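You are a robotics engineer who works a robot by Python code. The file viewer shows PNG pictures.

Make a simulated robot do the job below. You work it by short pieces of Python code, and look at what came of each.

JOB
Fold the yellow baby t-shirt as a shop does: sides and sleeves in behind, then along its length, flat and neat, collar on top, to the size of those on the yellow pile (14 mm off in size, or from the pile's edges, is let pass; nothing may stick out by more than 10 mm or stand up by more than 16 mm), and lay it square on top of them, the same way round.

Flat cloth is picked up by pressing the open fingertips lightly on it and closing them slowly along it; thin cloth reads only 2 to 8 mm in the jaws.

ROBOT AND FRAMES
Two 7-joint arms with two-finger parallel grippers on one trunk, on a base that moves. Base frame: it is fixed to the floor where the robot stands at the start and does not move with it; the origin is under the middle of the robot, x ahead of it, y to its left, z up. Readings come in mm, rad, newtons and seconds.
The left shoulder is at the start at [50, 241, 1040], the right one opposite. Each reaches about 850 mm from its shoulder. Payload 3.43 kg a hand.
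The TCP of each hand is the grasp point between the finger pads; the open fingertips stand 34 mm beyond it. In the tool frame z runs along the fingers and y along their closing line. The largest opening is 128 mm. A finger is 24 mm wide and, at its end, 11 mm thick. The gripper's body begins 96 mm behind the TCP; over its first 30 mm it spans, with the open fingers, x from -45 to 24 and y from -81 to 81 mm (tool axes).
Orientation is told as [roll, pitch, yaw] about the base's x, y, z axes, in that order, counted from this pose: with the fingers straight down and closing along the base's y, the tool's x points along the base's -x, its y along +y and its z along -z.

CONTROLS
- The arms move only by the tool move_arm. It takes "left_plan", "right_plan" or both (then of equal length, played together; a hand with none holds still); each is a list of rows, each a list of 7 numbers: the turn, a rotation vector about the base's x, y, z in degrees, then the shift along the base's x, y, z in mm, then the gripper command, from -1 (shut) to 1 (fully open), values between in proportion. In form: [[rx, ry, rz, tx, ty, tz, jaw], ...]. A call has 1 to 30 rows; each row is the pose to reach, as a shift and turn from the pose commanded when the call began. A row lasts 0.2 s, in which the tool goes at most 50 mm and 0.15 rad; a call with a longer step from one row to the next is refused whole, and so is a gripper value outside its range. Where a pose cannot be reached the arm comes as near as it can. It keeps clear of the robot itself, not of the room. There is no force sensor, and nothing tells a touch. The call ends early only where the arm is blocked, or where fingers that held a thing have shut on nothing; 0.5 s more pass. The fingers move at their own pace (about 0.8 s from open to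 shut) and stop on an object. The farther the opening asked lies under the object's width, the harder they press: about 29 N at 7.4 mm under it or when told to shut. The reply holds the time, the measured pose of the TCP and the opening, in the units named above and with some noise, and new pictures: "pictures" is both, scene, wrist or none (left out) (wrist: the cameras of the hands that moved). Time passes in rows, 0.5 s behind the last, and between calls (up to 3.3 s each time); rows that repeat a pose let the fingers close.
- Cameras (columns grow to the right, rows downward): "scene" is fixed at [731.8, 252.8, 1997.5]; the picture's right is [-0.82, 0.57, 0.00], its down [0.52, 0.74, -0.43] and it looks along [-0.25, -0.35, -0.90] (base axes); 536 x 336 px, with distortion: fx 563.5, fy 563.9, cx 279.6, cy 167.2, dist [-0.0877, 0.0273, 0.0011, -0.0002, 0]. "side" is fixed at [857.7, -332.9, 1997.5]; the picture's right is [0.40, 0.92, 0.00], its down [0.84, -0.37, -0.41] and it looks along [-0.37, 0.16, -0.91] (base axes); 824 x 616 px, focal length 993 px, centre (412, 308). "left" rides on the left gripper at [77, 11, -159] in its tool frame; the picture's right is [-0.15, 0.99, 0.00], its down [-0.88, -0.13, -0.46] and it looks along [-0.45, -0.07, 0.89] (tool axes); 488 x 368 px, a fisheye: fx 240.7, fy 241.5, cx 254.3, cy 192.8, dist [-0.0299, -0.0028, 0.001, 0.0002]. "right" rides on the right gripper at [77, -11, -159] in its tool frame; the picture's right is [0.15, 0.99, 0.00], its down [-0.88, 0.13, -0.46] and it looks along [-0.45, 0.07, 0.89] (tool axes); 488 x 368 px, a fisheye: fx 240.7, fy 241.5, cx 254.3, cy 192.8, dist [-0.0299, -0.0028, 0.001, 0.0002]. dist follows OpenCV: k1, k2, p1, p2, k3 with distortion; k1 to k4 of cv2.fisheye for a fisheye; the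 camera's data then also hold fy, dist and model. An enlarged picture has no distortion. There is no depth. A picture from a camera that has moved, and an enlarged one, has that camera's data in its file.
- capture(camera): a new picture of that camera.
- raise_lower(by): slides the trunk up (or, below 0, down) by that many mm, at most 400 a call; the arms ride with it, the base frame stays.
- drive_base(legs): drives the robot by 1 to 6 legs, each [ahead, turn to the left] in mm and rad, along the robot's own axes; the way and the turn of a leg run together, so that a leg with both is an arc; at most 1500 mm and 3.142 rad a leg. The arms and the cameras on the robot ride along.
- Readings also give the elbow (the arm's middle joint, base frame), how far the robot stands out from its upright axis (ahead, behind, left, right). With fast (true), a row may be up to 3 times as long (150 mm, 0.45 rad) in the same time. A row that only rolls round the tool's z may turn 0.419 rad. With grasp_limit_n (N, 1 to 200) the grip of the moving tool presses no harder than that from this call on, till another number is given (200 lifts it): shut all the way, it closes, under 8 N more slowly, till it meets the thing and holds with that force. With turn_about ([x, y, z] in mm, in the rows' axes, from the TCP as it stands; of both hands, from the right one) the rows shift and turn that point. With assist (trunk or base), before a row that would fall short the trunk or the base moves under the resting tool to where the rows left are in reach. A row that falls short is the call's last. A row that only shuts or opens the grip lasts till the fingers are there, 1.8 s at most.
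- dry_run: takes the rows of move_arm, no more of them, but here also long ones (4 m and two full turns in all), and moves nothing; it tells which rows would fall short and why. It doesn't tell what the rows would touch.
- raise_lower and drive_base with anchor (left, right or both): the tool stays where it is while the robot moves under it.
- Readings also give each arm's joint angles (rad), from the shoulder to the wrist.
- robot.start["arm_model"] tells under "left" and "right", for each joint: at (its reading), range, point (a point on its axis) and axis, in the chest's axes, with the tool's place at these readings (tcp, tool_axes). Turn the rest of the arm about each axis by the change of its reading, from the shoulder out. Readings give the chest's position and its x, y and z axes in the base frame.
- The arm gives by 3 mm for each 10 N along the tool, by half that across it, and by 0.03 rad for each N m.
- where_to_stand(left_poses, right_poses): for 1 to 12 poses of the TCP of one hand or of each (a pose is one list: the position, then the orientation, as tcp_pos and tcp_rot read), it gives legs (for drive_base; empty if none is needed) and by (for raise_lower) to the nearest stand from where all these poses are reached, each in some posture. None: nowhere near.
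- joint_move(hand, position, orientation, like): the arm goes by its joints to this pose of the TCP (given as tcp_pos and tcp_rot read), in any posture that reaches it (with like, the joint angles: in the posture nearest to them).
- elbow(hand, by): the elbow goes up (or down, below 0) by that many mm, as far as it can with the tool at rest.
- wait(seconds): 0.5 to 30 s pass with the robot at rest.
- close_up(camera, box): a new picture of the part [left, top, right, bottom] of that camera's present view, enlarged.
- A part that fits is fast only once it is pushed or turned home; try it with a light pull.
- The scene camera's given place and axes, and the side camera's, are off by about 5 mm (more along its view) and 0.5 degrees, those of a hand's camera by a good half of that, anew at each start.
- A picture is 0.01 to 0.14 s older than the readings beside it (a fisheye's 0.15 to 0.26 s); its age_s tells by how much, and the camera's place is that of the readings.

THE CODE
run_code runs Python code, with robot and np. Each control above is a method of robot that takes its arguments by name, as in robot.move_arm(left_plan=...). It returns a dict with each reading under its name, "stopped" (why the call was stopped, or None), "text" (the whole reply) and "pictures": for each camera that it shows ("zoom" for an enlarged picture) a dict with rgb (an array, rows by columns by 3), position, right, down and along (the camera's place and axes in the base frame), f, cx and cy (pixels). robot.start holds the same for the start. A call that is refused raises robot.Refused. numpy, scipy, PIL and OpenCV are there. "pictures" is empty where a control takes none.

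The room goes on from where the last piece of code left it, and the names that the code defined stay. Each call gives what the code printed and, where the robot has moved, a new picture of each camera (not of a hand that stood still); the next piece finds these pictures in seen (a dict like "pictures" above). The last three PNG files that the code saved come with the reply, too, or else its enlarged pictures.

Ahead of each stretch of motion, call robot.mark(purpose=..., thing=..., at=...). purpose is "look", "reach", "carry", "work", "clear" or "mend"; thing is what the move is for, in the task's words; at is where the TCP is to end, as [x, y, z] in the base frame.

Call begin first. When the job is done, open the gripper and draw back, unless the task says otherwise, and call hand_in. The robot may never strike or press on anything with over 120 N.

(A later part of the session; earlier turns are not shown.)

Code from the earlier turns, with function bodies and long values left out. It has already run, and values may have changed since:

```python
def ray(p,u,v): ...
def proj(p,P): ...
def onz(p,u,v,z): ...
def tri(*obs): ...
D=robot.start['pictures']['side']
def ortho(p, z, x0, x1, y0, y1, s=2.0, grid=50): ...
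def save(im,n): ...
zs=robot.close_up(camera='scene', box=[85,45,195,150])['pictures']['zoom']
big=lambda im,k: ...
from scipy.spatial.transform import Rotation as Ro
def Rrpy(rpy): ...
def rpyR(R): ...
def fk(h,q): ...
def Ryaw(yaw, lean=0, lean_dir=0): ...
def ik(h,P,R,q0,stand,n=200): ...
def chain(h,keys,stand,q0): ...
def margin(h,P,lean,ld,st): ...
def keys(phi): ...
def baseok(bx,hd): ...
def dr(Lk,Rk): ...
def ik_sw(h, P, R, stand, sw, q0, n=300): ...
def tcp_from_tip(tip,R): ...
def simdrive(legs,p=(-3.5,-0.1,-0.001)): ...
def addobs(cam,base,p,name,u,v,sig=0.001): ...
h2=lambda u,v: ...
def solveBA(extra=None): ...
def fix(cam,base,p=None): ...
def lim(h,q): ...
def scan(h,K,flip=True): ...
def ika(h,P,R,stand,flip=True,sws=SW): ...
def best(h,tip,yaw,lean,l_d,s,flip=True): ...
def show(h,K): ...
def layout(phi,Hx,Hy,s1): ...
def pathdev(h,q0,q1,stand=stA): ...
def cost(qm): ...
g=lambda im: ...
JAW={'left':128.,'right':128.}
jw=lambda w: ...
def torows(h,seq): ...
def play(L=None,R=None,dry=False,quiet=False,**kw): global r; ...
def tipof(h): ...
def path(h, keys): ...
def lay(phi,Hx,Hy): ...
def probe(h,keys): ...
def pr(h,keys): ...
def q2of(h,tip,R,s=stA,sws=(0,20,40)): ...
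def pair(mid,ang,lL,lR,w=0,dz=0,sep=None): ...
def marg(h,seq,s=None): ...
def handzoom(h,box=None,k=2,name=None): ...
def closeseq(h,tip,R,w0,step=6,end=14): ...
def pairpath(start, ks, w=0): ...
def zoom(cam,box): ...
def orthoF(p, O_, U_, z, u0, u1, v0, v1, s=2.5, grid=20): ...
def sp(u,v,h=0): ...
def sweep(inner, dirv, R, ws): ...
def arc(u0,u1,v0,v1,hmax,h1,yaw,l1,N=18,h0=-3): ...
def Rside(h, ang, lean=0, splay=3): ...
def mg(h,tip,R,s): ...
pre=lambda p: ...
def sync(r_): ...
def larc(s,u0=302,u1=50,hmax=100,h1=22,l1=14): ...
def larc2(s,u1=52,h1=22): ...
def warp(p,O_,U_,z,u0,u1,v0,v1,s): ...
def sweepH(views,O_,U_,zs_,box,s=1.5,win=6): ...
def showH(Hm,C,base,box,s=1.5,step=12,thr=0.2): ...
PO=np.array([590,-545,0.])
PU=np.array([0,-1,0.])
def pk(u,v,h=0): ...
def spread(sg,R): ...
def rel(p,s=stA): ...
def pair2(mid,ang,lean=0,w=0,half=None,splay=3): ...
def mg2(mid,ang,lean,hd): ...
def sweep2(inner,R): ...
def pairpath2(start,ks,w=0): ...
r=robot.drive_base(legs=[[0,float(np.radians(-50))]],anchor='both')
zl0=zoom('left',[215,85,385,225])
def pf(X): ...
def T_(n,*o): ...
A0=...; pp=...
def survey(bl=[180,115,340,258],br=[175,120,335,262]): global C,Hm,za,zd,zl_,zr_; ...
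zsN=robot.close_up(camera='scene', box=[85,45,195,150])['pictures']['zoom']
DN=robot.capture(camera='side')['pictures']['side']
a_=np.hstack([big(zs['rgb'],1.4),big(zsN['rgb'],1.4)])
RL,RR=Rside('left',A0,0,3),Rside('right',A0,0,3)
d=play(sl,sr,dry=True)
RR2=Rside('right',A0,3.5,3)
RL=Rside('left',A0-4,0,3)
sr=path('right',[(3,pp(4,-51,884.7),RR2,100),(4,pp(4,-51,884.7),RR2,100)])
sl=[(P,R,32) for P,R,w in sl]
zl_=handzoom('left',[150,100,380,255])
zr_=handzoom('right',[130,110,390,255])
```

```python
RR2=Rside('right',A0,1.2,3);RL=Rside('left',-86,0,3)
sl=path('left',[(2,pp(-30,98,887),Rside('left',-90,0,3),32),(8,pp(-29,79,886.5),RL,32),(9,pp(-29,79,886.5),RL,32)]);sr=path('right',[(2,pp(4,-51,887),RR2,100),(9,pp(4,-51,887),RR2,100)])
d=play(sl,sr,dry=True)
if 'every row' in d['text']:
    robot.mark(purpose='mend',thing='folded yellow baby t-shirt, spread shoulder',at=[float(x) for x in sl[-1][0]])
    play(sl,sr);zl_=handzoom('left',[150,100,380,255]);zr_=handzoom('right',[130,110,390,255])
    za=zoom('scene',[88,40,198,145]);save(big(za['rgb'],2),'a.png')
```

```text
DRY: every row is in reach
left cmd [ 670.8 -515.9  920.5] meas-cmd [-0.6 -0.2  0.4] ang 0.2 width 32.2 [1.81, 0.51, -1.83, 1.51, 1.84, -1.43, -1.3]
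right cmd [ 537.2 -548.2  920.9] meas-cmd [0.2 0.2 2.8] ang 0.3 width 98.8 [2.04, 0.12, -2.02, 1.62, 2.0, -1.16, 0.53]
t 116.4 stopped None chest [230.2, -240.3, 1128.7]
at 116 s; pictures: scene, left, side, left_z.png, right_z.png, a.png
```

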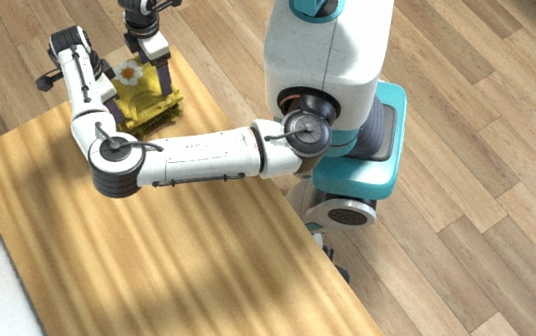

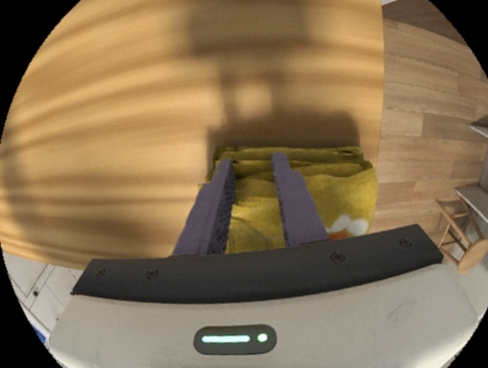

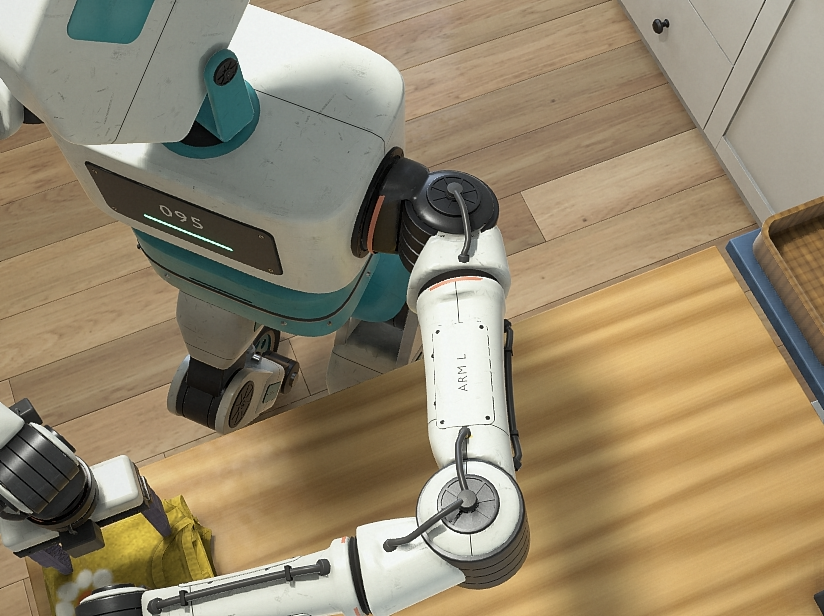

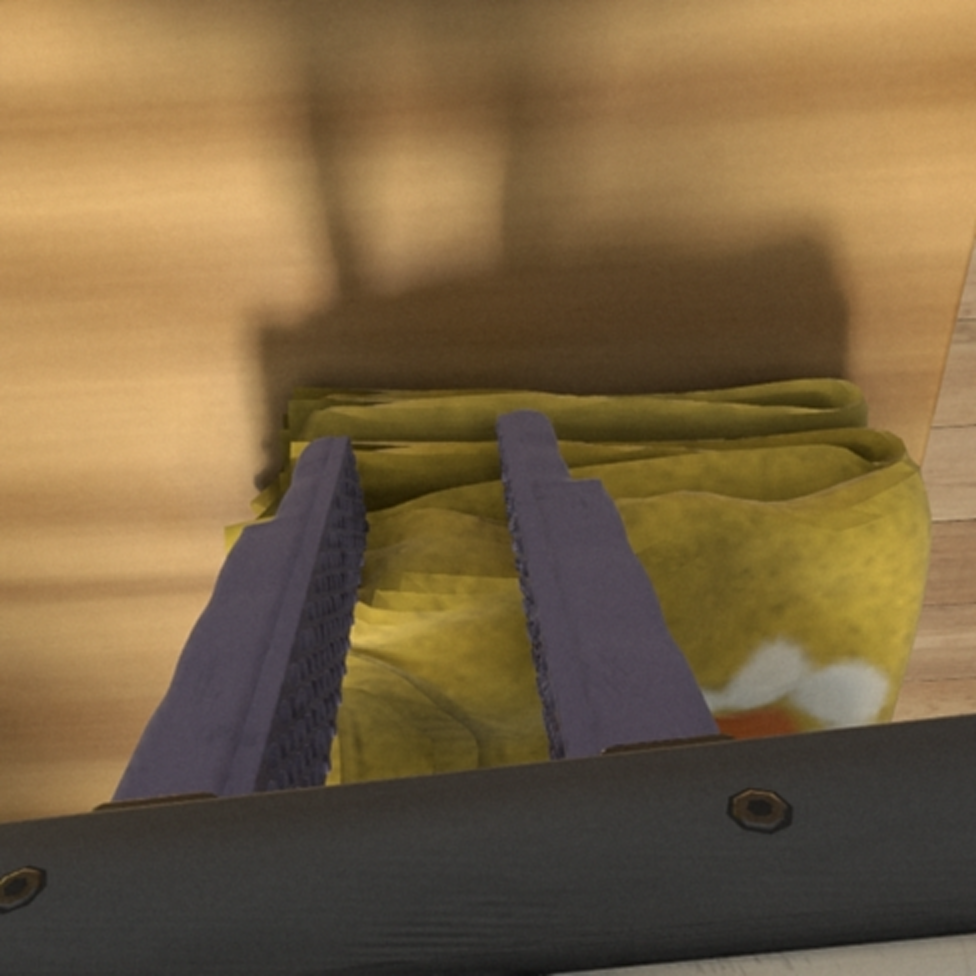

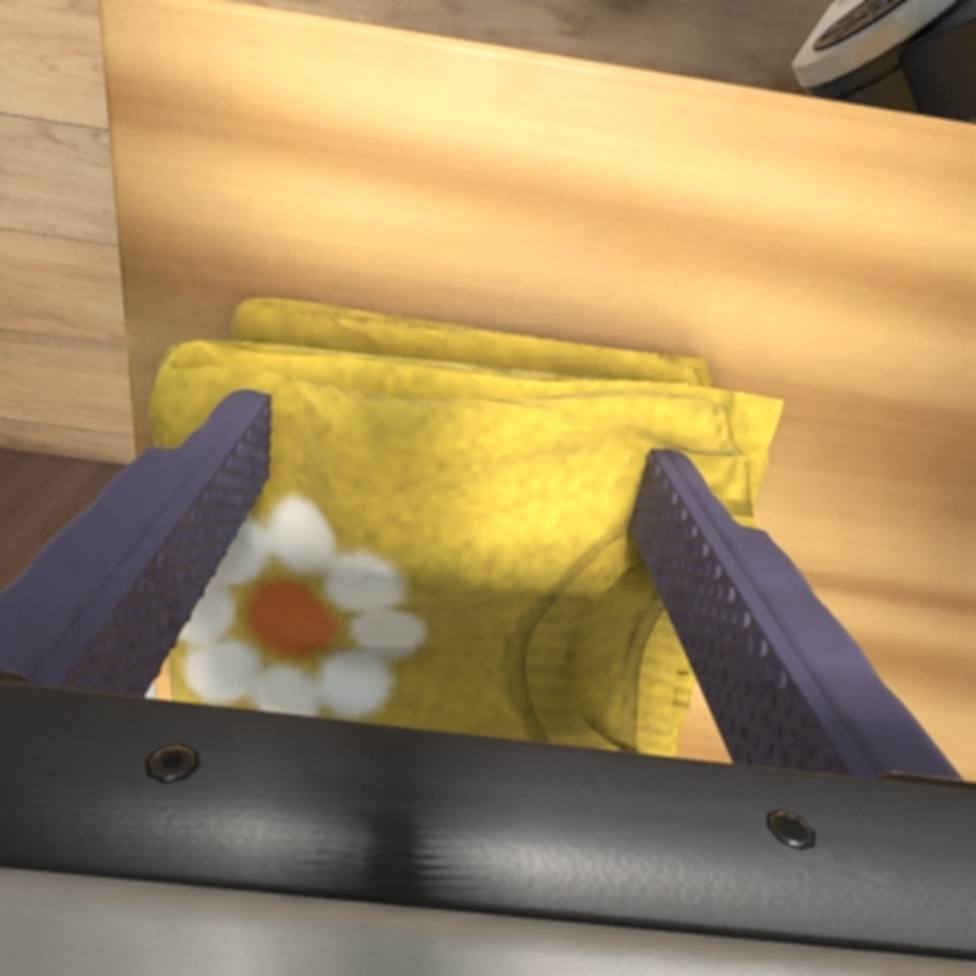

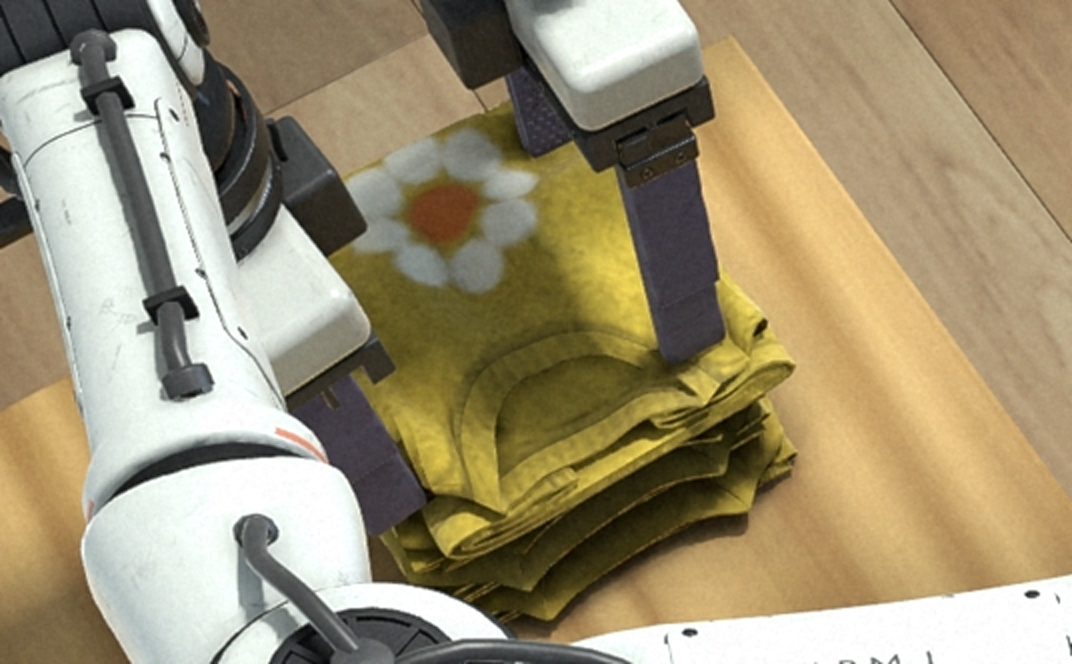

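```python
import inspect
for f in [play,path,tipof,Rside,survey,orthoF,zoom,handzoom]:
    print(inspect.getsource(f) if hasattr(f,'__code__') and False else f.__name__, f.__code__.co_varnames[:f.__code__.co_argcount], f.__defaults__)
print(pf(tipof('left')),pf(tipof('right')),JAW)
pl=robot.capture(camera='left')['pictures']['left']; pr=robot.capture(camera='right')['pictures']['right']
from PIL import Image
Image.fromarray(np.hstack([pl['rgb'],pr['rgb']])).resize((1952,736),Image.LANCZOS).save('a.png')
ps=robot.capture(camera='side')['pictures']['side']
Image.fromarray(ps['rgb']).save('b.png')
```

```text
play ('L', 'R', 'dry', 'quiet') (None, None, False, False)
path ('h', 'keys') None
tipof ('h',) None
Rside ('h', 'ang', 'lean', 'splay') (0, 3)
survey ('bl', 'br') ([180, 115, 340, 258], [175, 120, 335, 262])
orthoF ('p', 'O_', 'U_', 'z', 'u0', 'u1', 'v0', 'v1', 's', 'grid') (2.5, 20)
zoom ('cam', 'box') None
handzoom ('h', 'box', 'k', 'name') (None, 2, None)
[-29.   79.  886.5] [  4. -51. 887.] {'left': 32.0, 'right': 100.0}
at 116 s; pictures: a.png, b.png
```

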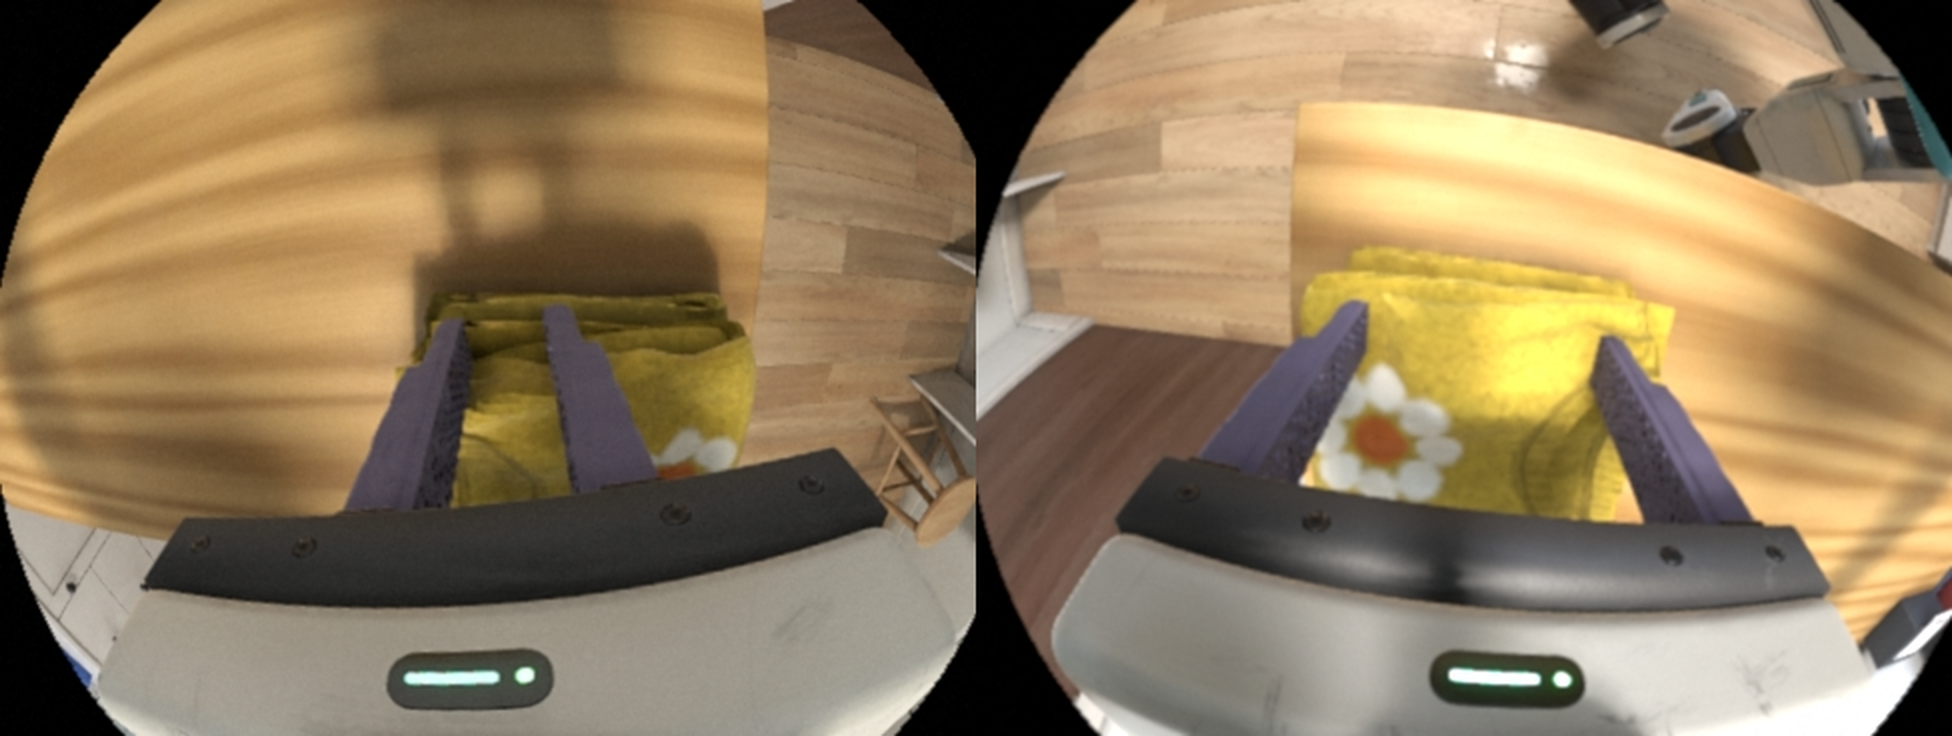

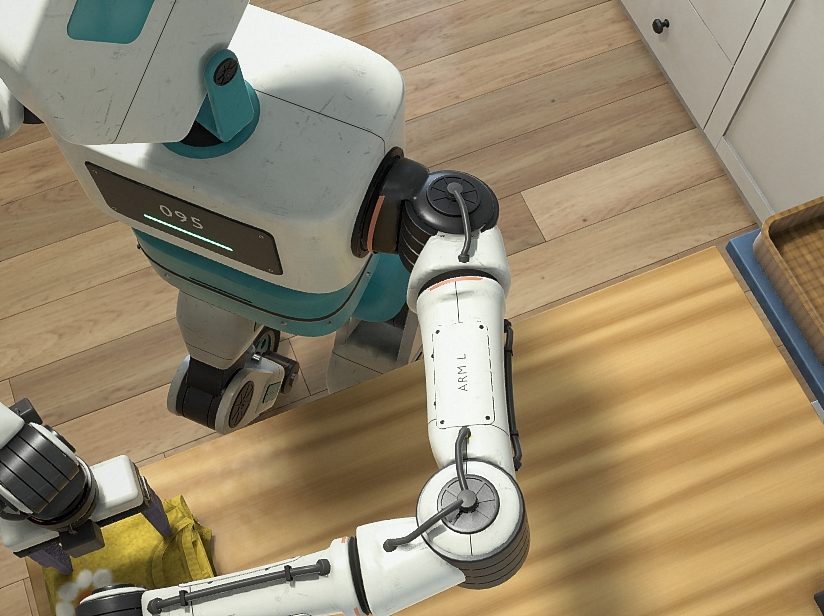

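```python
z1=robot.close_up(camera='left',box=[190,130,390,270])['pictures']['zoom']
Image.fromarray(z1['rgb']).save('a.png')
z2=robot.close_up(camera='side',box=[30,470,230,616])['pictures']['zoom']
Image.fromarray(z2['rgb']).save('b.png')
z3=robot.capture(camera='scene')['pictures']['scene']
Image.fromarray(z3['rgb']).resize((1072,672),Image.LANCZOS).save('c.png')
print(z1['rgb'].shape,z2['rgb'].shape)
```

```text
(488, 488, 3) (616, 824, 3)
at 116 s; pictures: a.png, b.png, c.png
```

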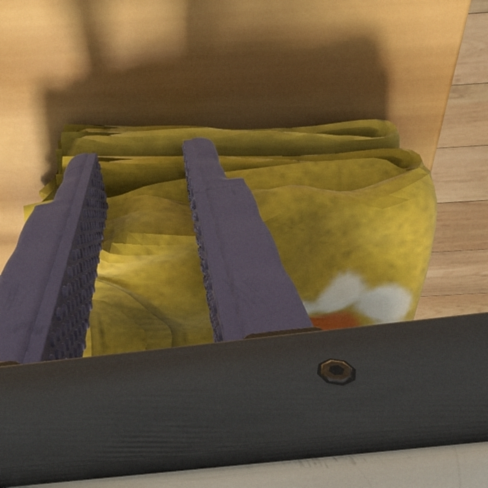

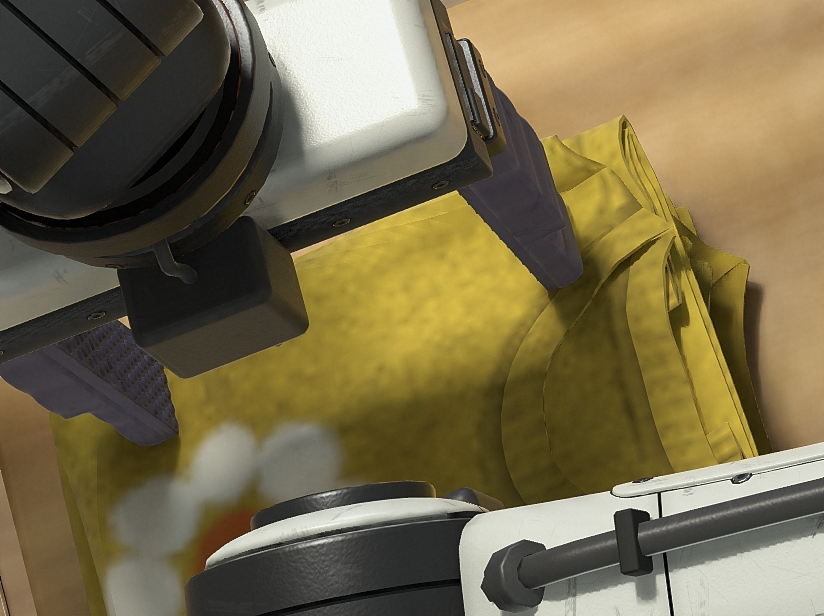

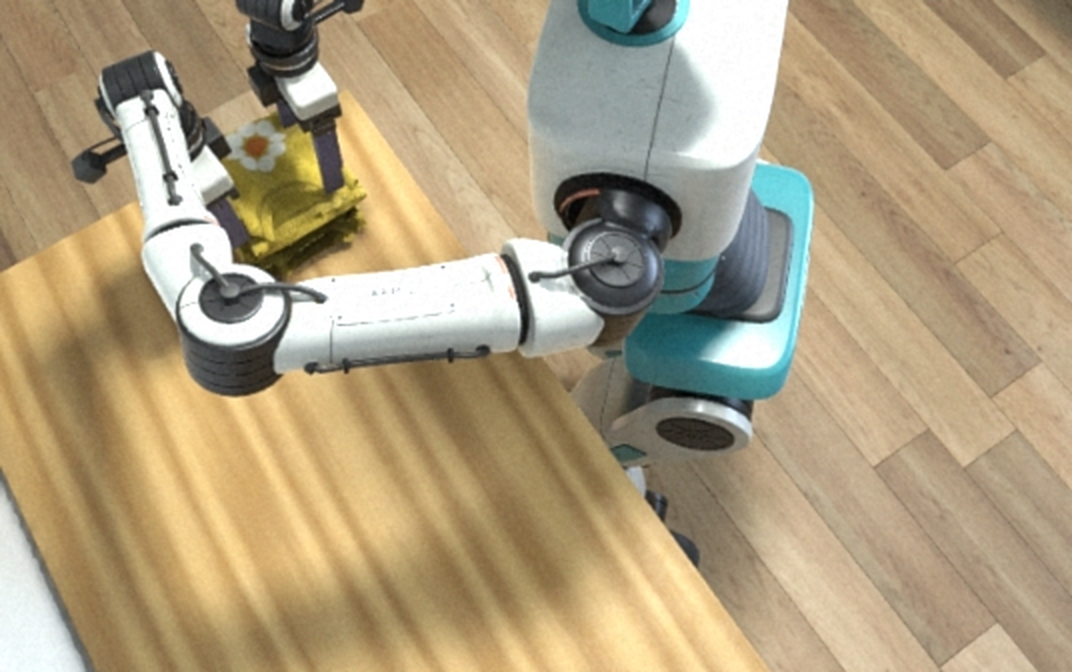

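```python
robot.mark(purpose='mend',thing='yellow baby t-shirt',at=list(map(float,pp(0,84,1008))))
L=path('left',[(2,pp(-29,88,890),Rside('left',-86,0,3),32),(4,pp(-20,90,930),Rside('left',-88,0,3),60),(7,pp(0,84,974),Rside('left',A0,0,3),110),(8,pp(0,84,974),Rside('left',A0,0,3),110)])
print(len(L))
r=play(L,None)
z1=robot.close_up(camera='left',box=[180,115,340,258])['pictures']['zoom']
Image.fromarray(z1['rgb']).resize((976,976),Image.LANCZOS).save('a.png')
z3=robot.close_up(camera='scene',box=[80,30,200,150])['pictures']['zoom']
Image.fromarray(z3['rgb']).save('b.png')
```

```text
8
left cmd [ 675.8 -545.  1008. ] meas-cmd [ 0.1 -0.4 -0.4] ang 0.1 width 109.8 [1.9, 0.4, -1.74, 1.29, 1.93, -1.61, -1.48]
t 119.0 stopped None chest [230.3, -240.4, 1130.2]
at 119 s; pictures: scene, left, side, a.png, b.png
```

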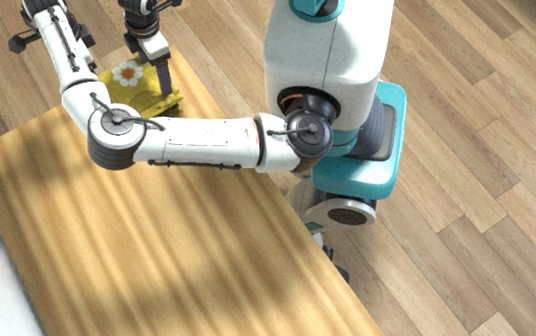

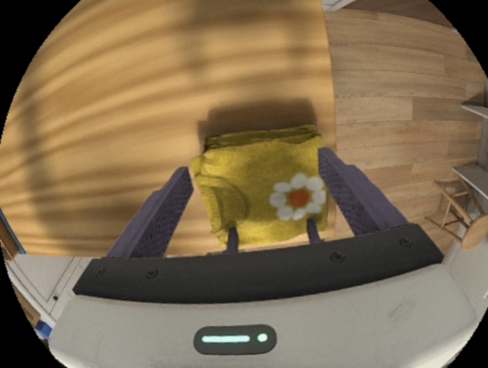

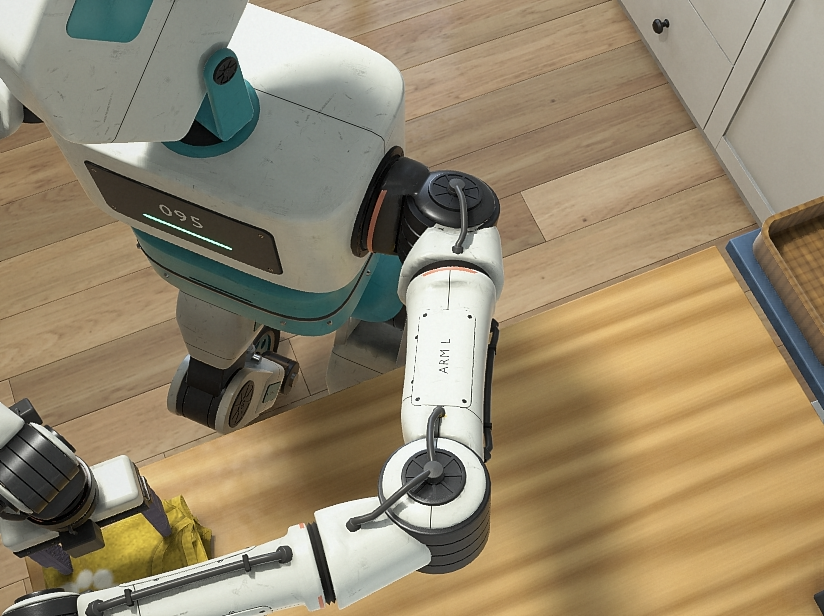

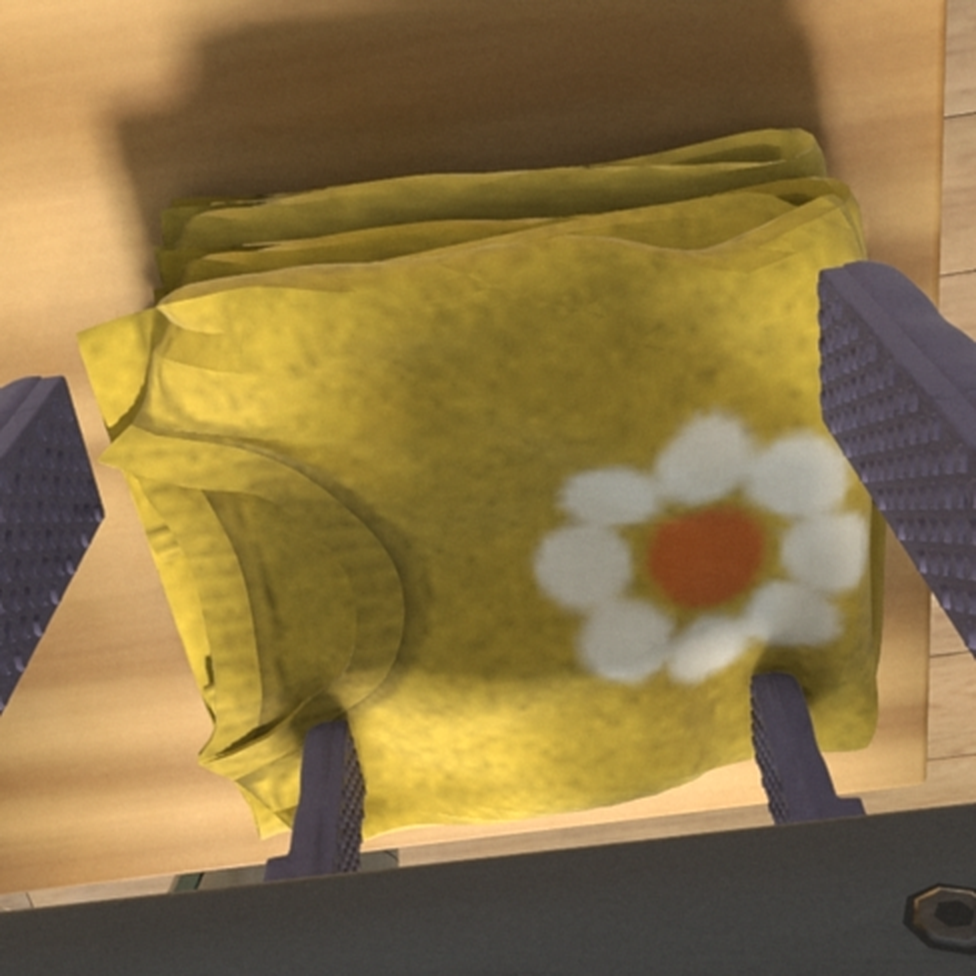

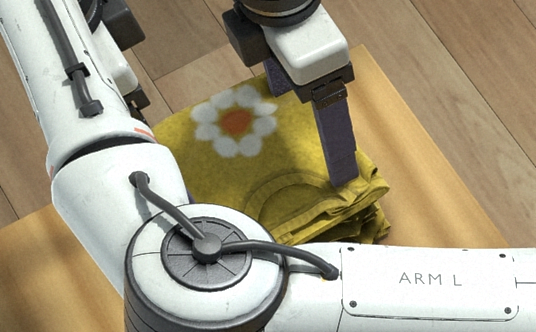

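```python
import dis
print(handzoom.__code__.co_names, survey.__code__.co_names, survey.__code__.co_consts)
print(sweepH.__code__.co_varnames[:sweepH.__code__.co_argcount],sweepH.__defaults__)
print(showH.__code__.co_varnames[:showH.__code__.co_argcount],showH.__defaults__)
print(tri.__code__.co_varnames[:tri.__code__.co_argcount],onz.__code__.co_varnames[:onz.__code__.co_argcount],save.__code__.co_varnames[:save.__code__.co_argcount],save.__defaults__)
pz=handzoom('left',[180,115,340,258])
print(type(pz), pz.keys() if hasattr(pz,'keys') else None)
```

```text
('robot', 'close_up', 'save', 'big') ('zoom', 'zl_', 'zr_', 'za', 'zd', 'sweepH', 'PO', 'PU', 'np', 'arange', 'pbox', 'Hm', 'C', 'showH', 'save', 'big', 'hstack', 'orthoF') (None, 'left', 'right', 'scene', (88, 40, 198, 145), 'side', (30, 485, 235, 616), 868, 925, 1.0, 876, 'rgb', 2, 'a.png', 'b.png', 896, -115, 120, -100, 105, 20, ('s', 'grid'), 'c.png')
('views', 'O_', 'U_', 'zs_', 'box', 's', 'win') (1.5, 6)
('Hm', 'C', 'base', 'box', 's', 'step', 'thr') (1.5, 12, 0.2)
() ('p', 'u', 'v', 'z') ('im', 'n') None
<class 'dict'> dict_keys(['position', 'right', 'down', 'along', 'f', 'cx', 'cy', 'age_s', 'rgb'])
at 119 s; pictures: left_z.png
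```

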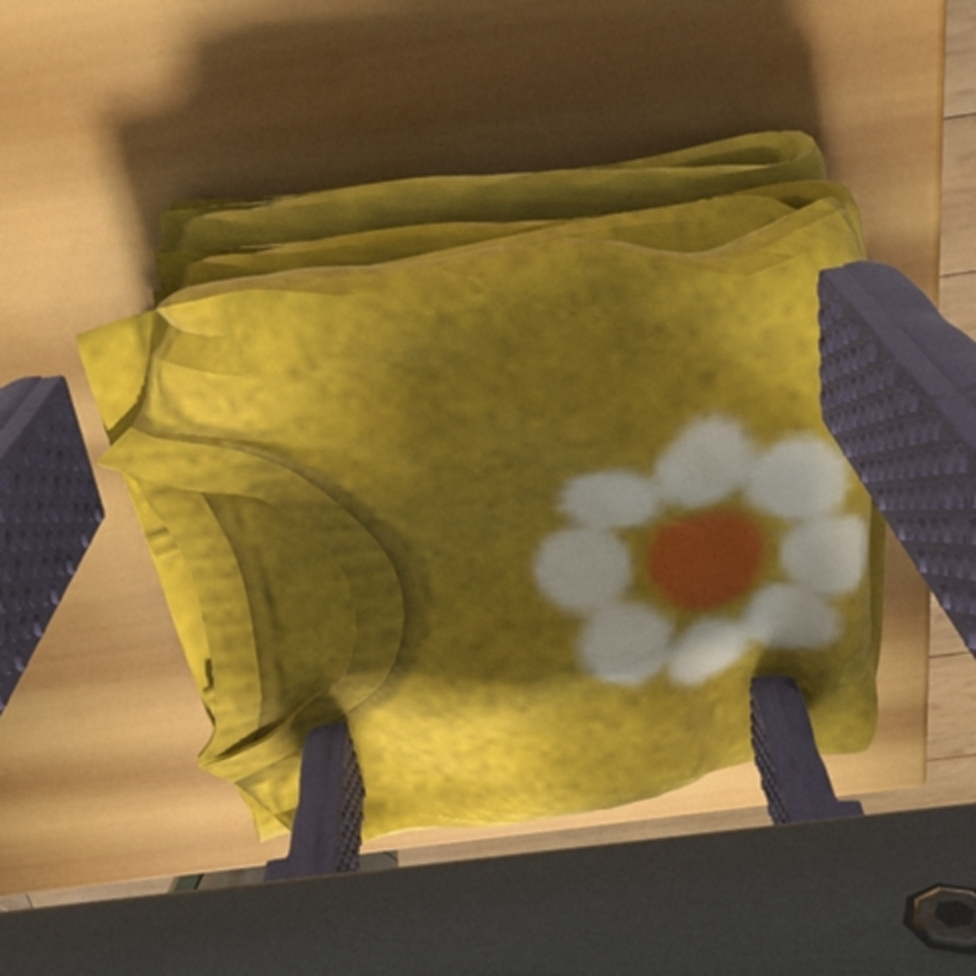

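```python
zl_=zoom('left',[180,115,340,258])
o=orthoF(zl_,PO,PU,896,-115,120,-100,115,s=4,grid=20)
save(o,'a.png')
print(pf(zl_['position']))
for nm,(a,b) in dict(hemL=(78,338),sh=(160,305),e1=(250,285),e2=(400,258),e3=(560,225),e4=(720,195),fold=(835,195),tip=(100,465)).items():
    print(nm,[pf(onz(zl_,a/2,b/2,z)).round(1).tolist() for z in (886,896,906)])
```

```text
[  13.3  169.1 1159.9]
hemL [[-82.1, 75.2, 886.0], [-78.6, 78.6, 896.0], [-75.1, 82.0, 906.0]]
sh [[-62.6, 79.3, 886.0], [-59.9, 82.6, 896.0], [-57.1, 85.8, 906.0]]
e1 [[-42.7, 80.2, 886.0], [-40.6, 83.5, 896.0], [-38.6, 86.7, 906.0]]
e2 [[-10.3, 80.4, 886.0], [-9.4, 83.6, 896.0], [-8.6, 86.9, 906.0]]
e3 [[23.7, 81.4, 886.0], [23.3, 84.6, 896.0], [22.9, 87.8, 906.0]]
e4 [[56.9, 81.9, 886.0], [55.3, 85.0, 896.0], [53.7, 88.2, 906.0]]
fold [[80.2, 77.7, 886.0], [77.8, 81.0, 896.0], [75.3, 84.4, 906.0]]
tip [[-86.7, 44.7, 886.0], [-83.1, 49.3, 896.0], [-79.4, 53.8, 906.0]]
at 119 s; pictures: a.png
```

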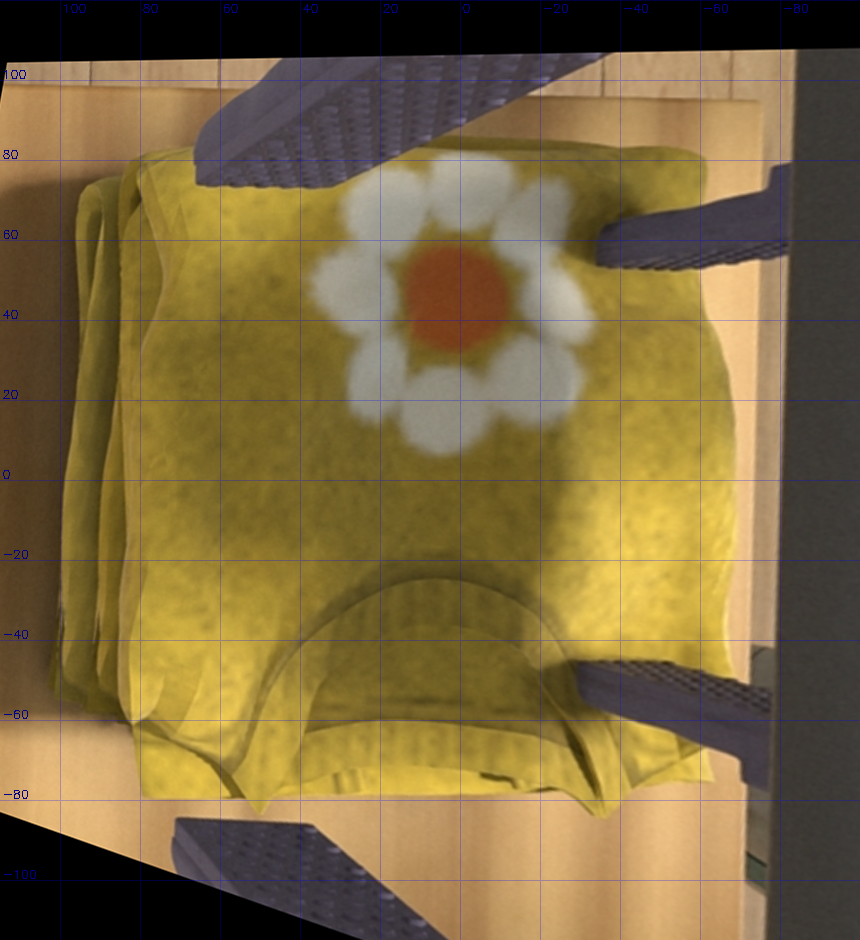

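```python
robot.mark(purpose='clear',thing='yellow baby t-shirt',at=list(map(float,pp(0,-84,1008))))
R=path('right',[(2,pp(4,-52,915),Rside('right',A0,1.2,3),100),(5,pp(0,-84,974),Rside('right',A0,0,3),110),(6,pp(0,-84,974),Rside('right',A0,0,3),110)])
r=play(None,R)
survey()
```

```text
right cmd [ 504.2 -545.  1008. ] meas-cmd [-0.1 -0.1  0.5] ang 0.2 width 109.8 [2.2, 0.24, -1.93, 1.71, 2.13, -1.29, 0.51]
t 120.6 stopped None chest [230.7, -240.6, 1129.5]
u\v    92   80   68   56   44   32   20    8   -4  -16  -28  -40  -52  -64  -76  -88
 107   12    .    .    .    .    .    .    .    .    .    .    .    .    .    .    .
  95    .    .    .    .    .    .    .    .    .    .    .    .    .    .    .    .
  83    .    .    .    .    .    .    .    .    .    .    .    .   25   25    .    .
  71    .    .    .    .   31    .    .    .    .    .    .   40   29   28    .    .
  59    .    .    .    .    .    .    .    .    .    .    .   30   29   30    .    .
  47    .    .    .    .    .    .    .    .    .    .    .   29   30   32    .    .
  35    .    .    .    .    .    .    .    .    .    .    .   31    .   34    .    .
  23    .    .    .    .    .    .    .    .    .    .   27    .    .   35    .    .
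  11    .    .    .    .    .    .    .    .   25   29   28    .   31   32    .    .
  -1    5    6    .    .    .    .    .    .   25    .   28    .   28   32   32    .
 -13    .    .    .    .    .    .    .   23    .   28   28   26    .   31   30   -6
 -25    .    .    .    .    .   26   25   24   25   25   25   25   25   27   28    .
 -37   -4    .   29    .    .   26   26    .   20    .    .   23   24   27   28    .
 -49    .    .    .    .    .    .   16   16   17   19    .   22   23    .   28    .
 -61    .    6    7    .    .    .   16   15   16   18   20   23   24   25   27    .
 -73    .    .    .    .    .    .    .   12   12    .   20    .    .   18   18    .
 -85    .    .    .    .    .    .    .   12   12    .    .   21    .   18    .    .
 -97    .    .    .    .    .    .    .    .    .   29    .    .    .    .    .    .
at 121 s; pictures: scene, right, side, a.png, b.png, c.png
```

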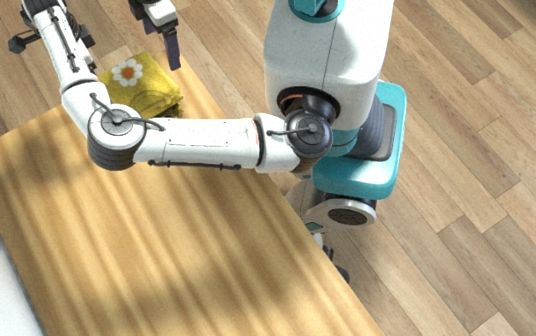

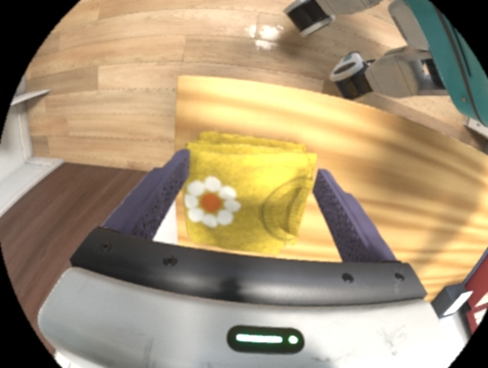

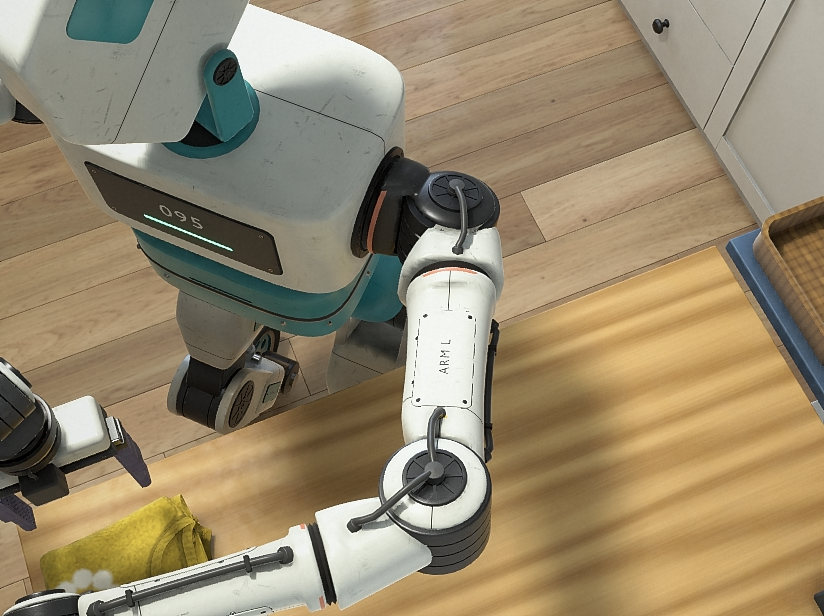

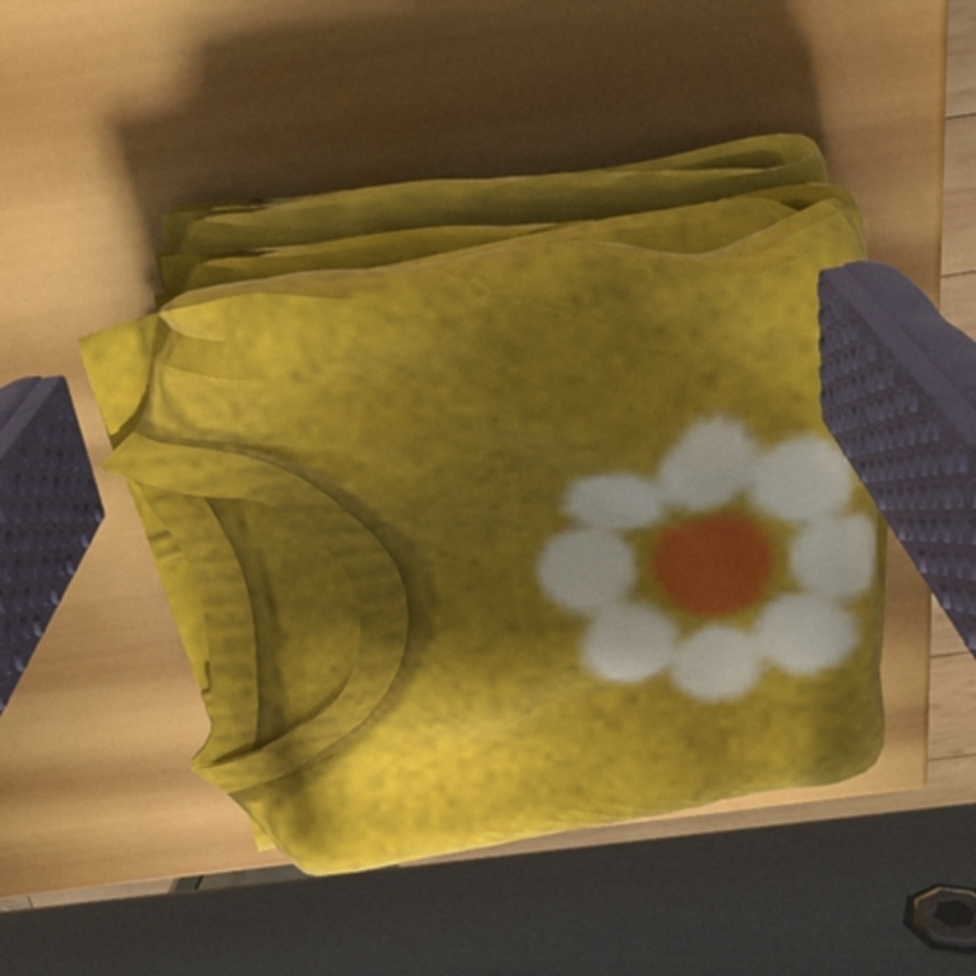

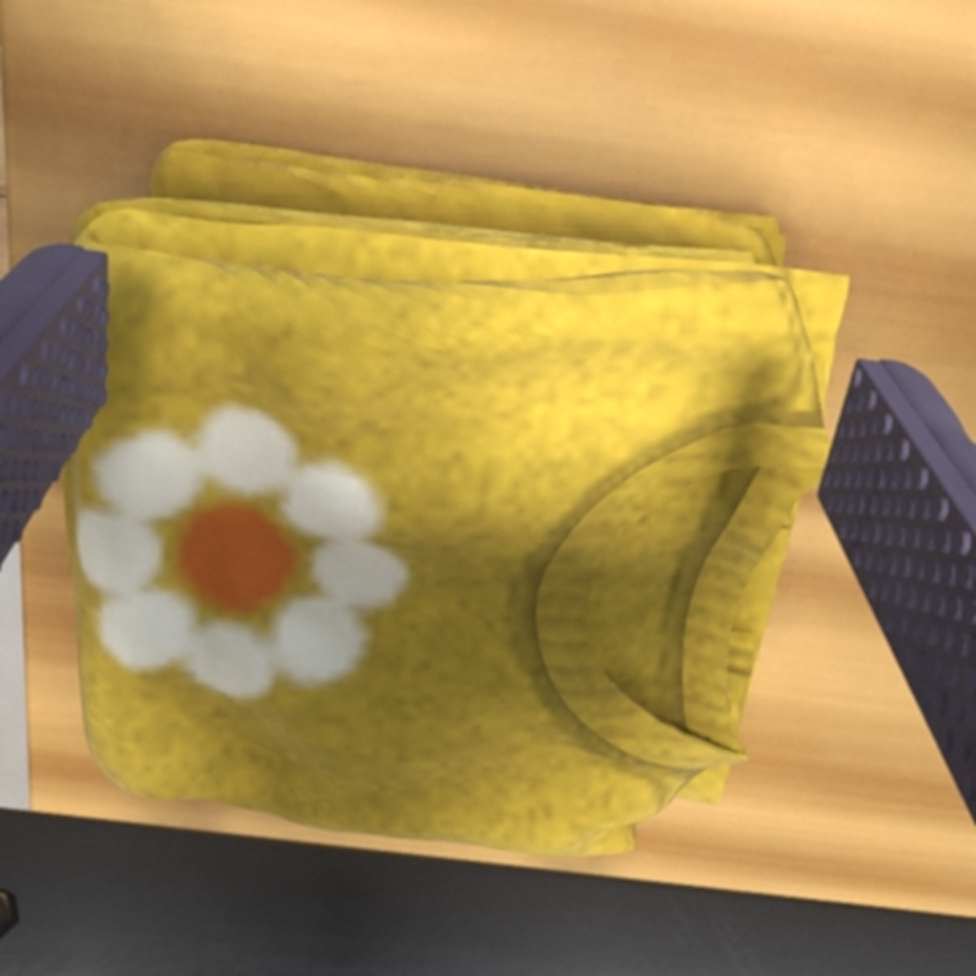

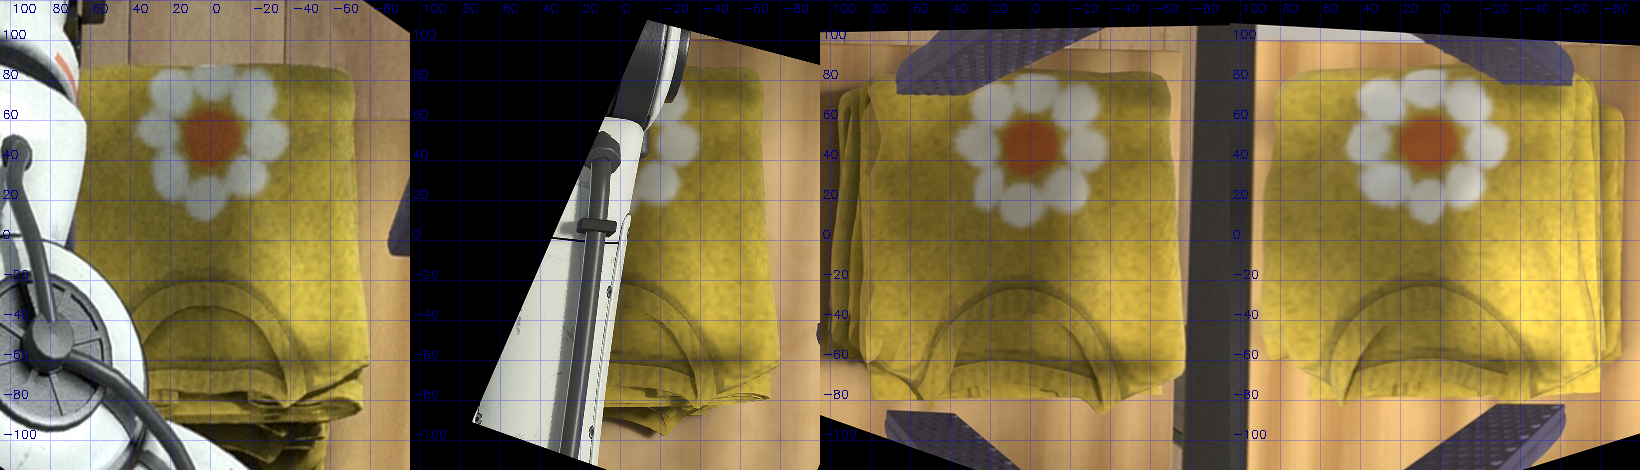

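```python
import cv2
from scipy import ndimage as ndi
def proj(p,X):
    d=X-np.array(p['position']); z=d@np.array(p['along'])
    return p['cx']+p['f']*(d@np.array(p['right']))/z, p['cy']+p['f']*(d@np.array(p['down']))/z
def warp(p,z,us,vs,off=(0,0),img=None):
    U,V=np.meshgrid(us,vs,indexing='ij')
    Z=z*np.ones_like(U) if np.isscalar(z) else z
    X=np.stack([590+V+off[1],-545-(U+off[0]),Z],-1)
    a,b=proj(p,X)
    im=p['rgb'].astype(np.float32) if img is None else img
    return cv2.remap(im,a.astype(np.float32),b.astype(np.float32),cv2.INTER_LINEAR,borderMode=cv2.BORDER_CONSTANT)
def avgzoom(cam,box,n=6):
    ps=[zoom(cam,box) for _ in range(n)]
    p=dict(ps[0]); p['rgb']=np.mean([q['rgb'].astype(np.float32) for q in ps],0)
    return p
AL=avgzoom('left',[180,115,340,258]); AR=avgzoom('right',[175,120,335,262])
print(pf(np.array(AL['position'])),pf(np.array(AR['position'])))
us=np.arange(105,-100,-0.75); vs=np.arange(100,-95,-0.75)
def feat(im):
    g=np.log(im[...,0]+im[...,1]+20)
    return ndi.gaussian_filter(g,1.0)-ndi.gaussian_filter(g,4.0)
def costvol(A,B,zs,offB=(0,0),win=7):
    out=[]
    for z in zs:
        a=feat(warp(A,z,us,vs)); b=feat(warp(B,z,us,vs,offB))
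        na=np.sqrt(ndi.gaussian_filter(a*a,2.5)+1e-6); nb=np.sqrt(ndi.gaussian_filter(b*b,2.5)+1e-6)
        a=a/na;b=b/nb
        out.append(ndi.gaussian_filter(a*b,win)/np.sqrt(ndi.gaussian_filter(a*a,win)*ndi.gaussian_filter(b*b,win)+1e-9))
    return np.array(out)
zs=np.arange(880,922,0.75)
best=None
for du in (-3,-2,-1,0,1,2,3):
    V=costvol(AL,AR,zs[::2],(du,0))
    m=V.max(0)[40:220,40:220].mean(); print(du,round(float(m),3))
```

```text
[  12.7  170.  1159.9] [   8.9 -171.5 1163.6]
-3 0.358
-2 0.375
-1 0.42
0 0.511
1 0.629
2 0.645
3 0.534
at 121 s; pictures: 456_zoom.png, 458_zoom.png, 460_zoom.png
```

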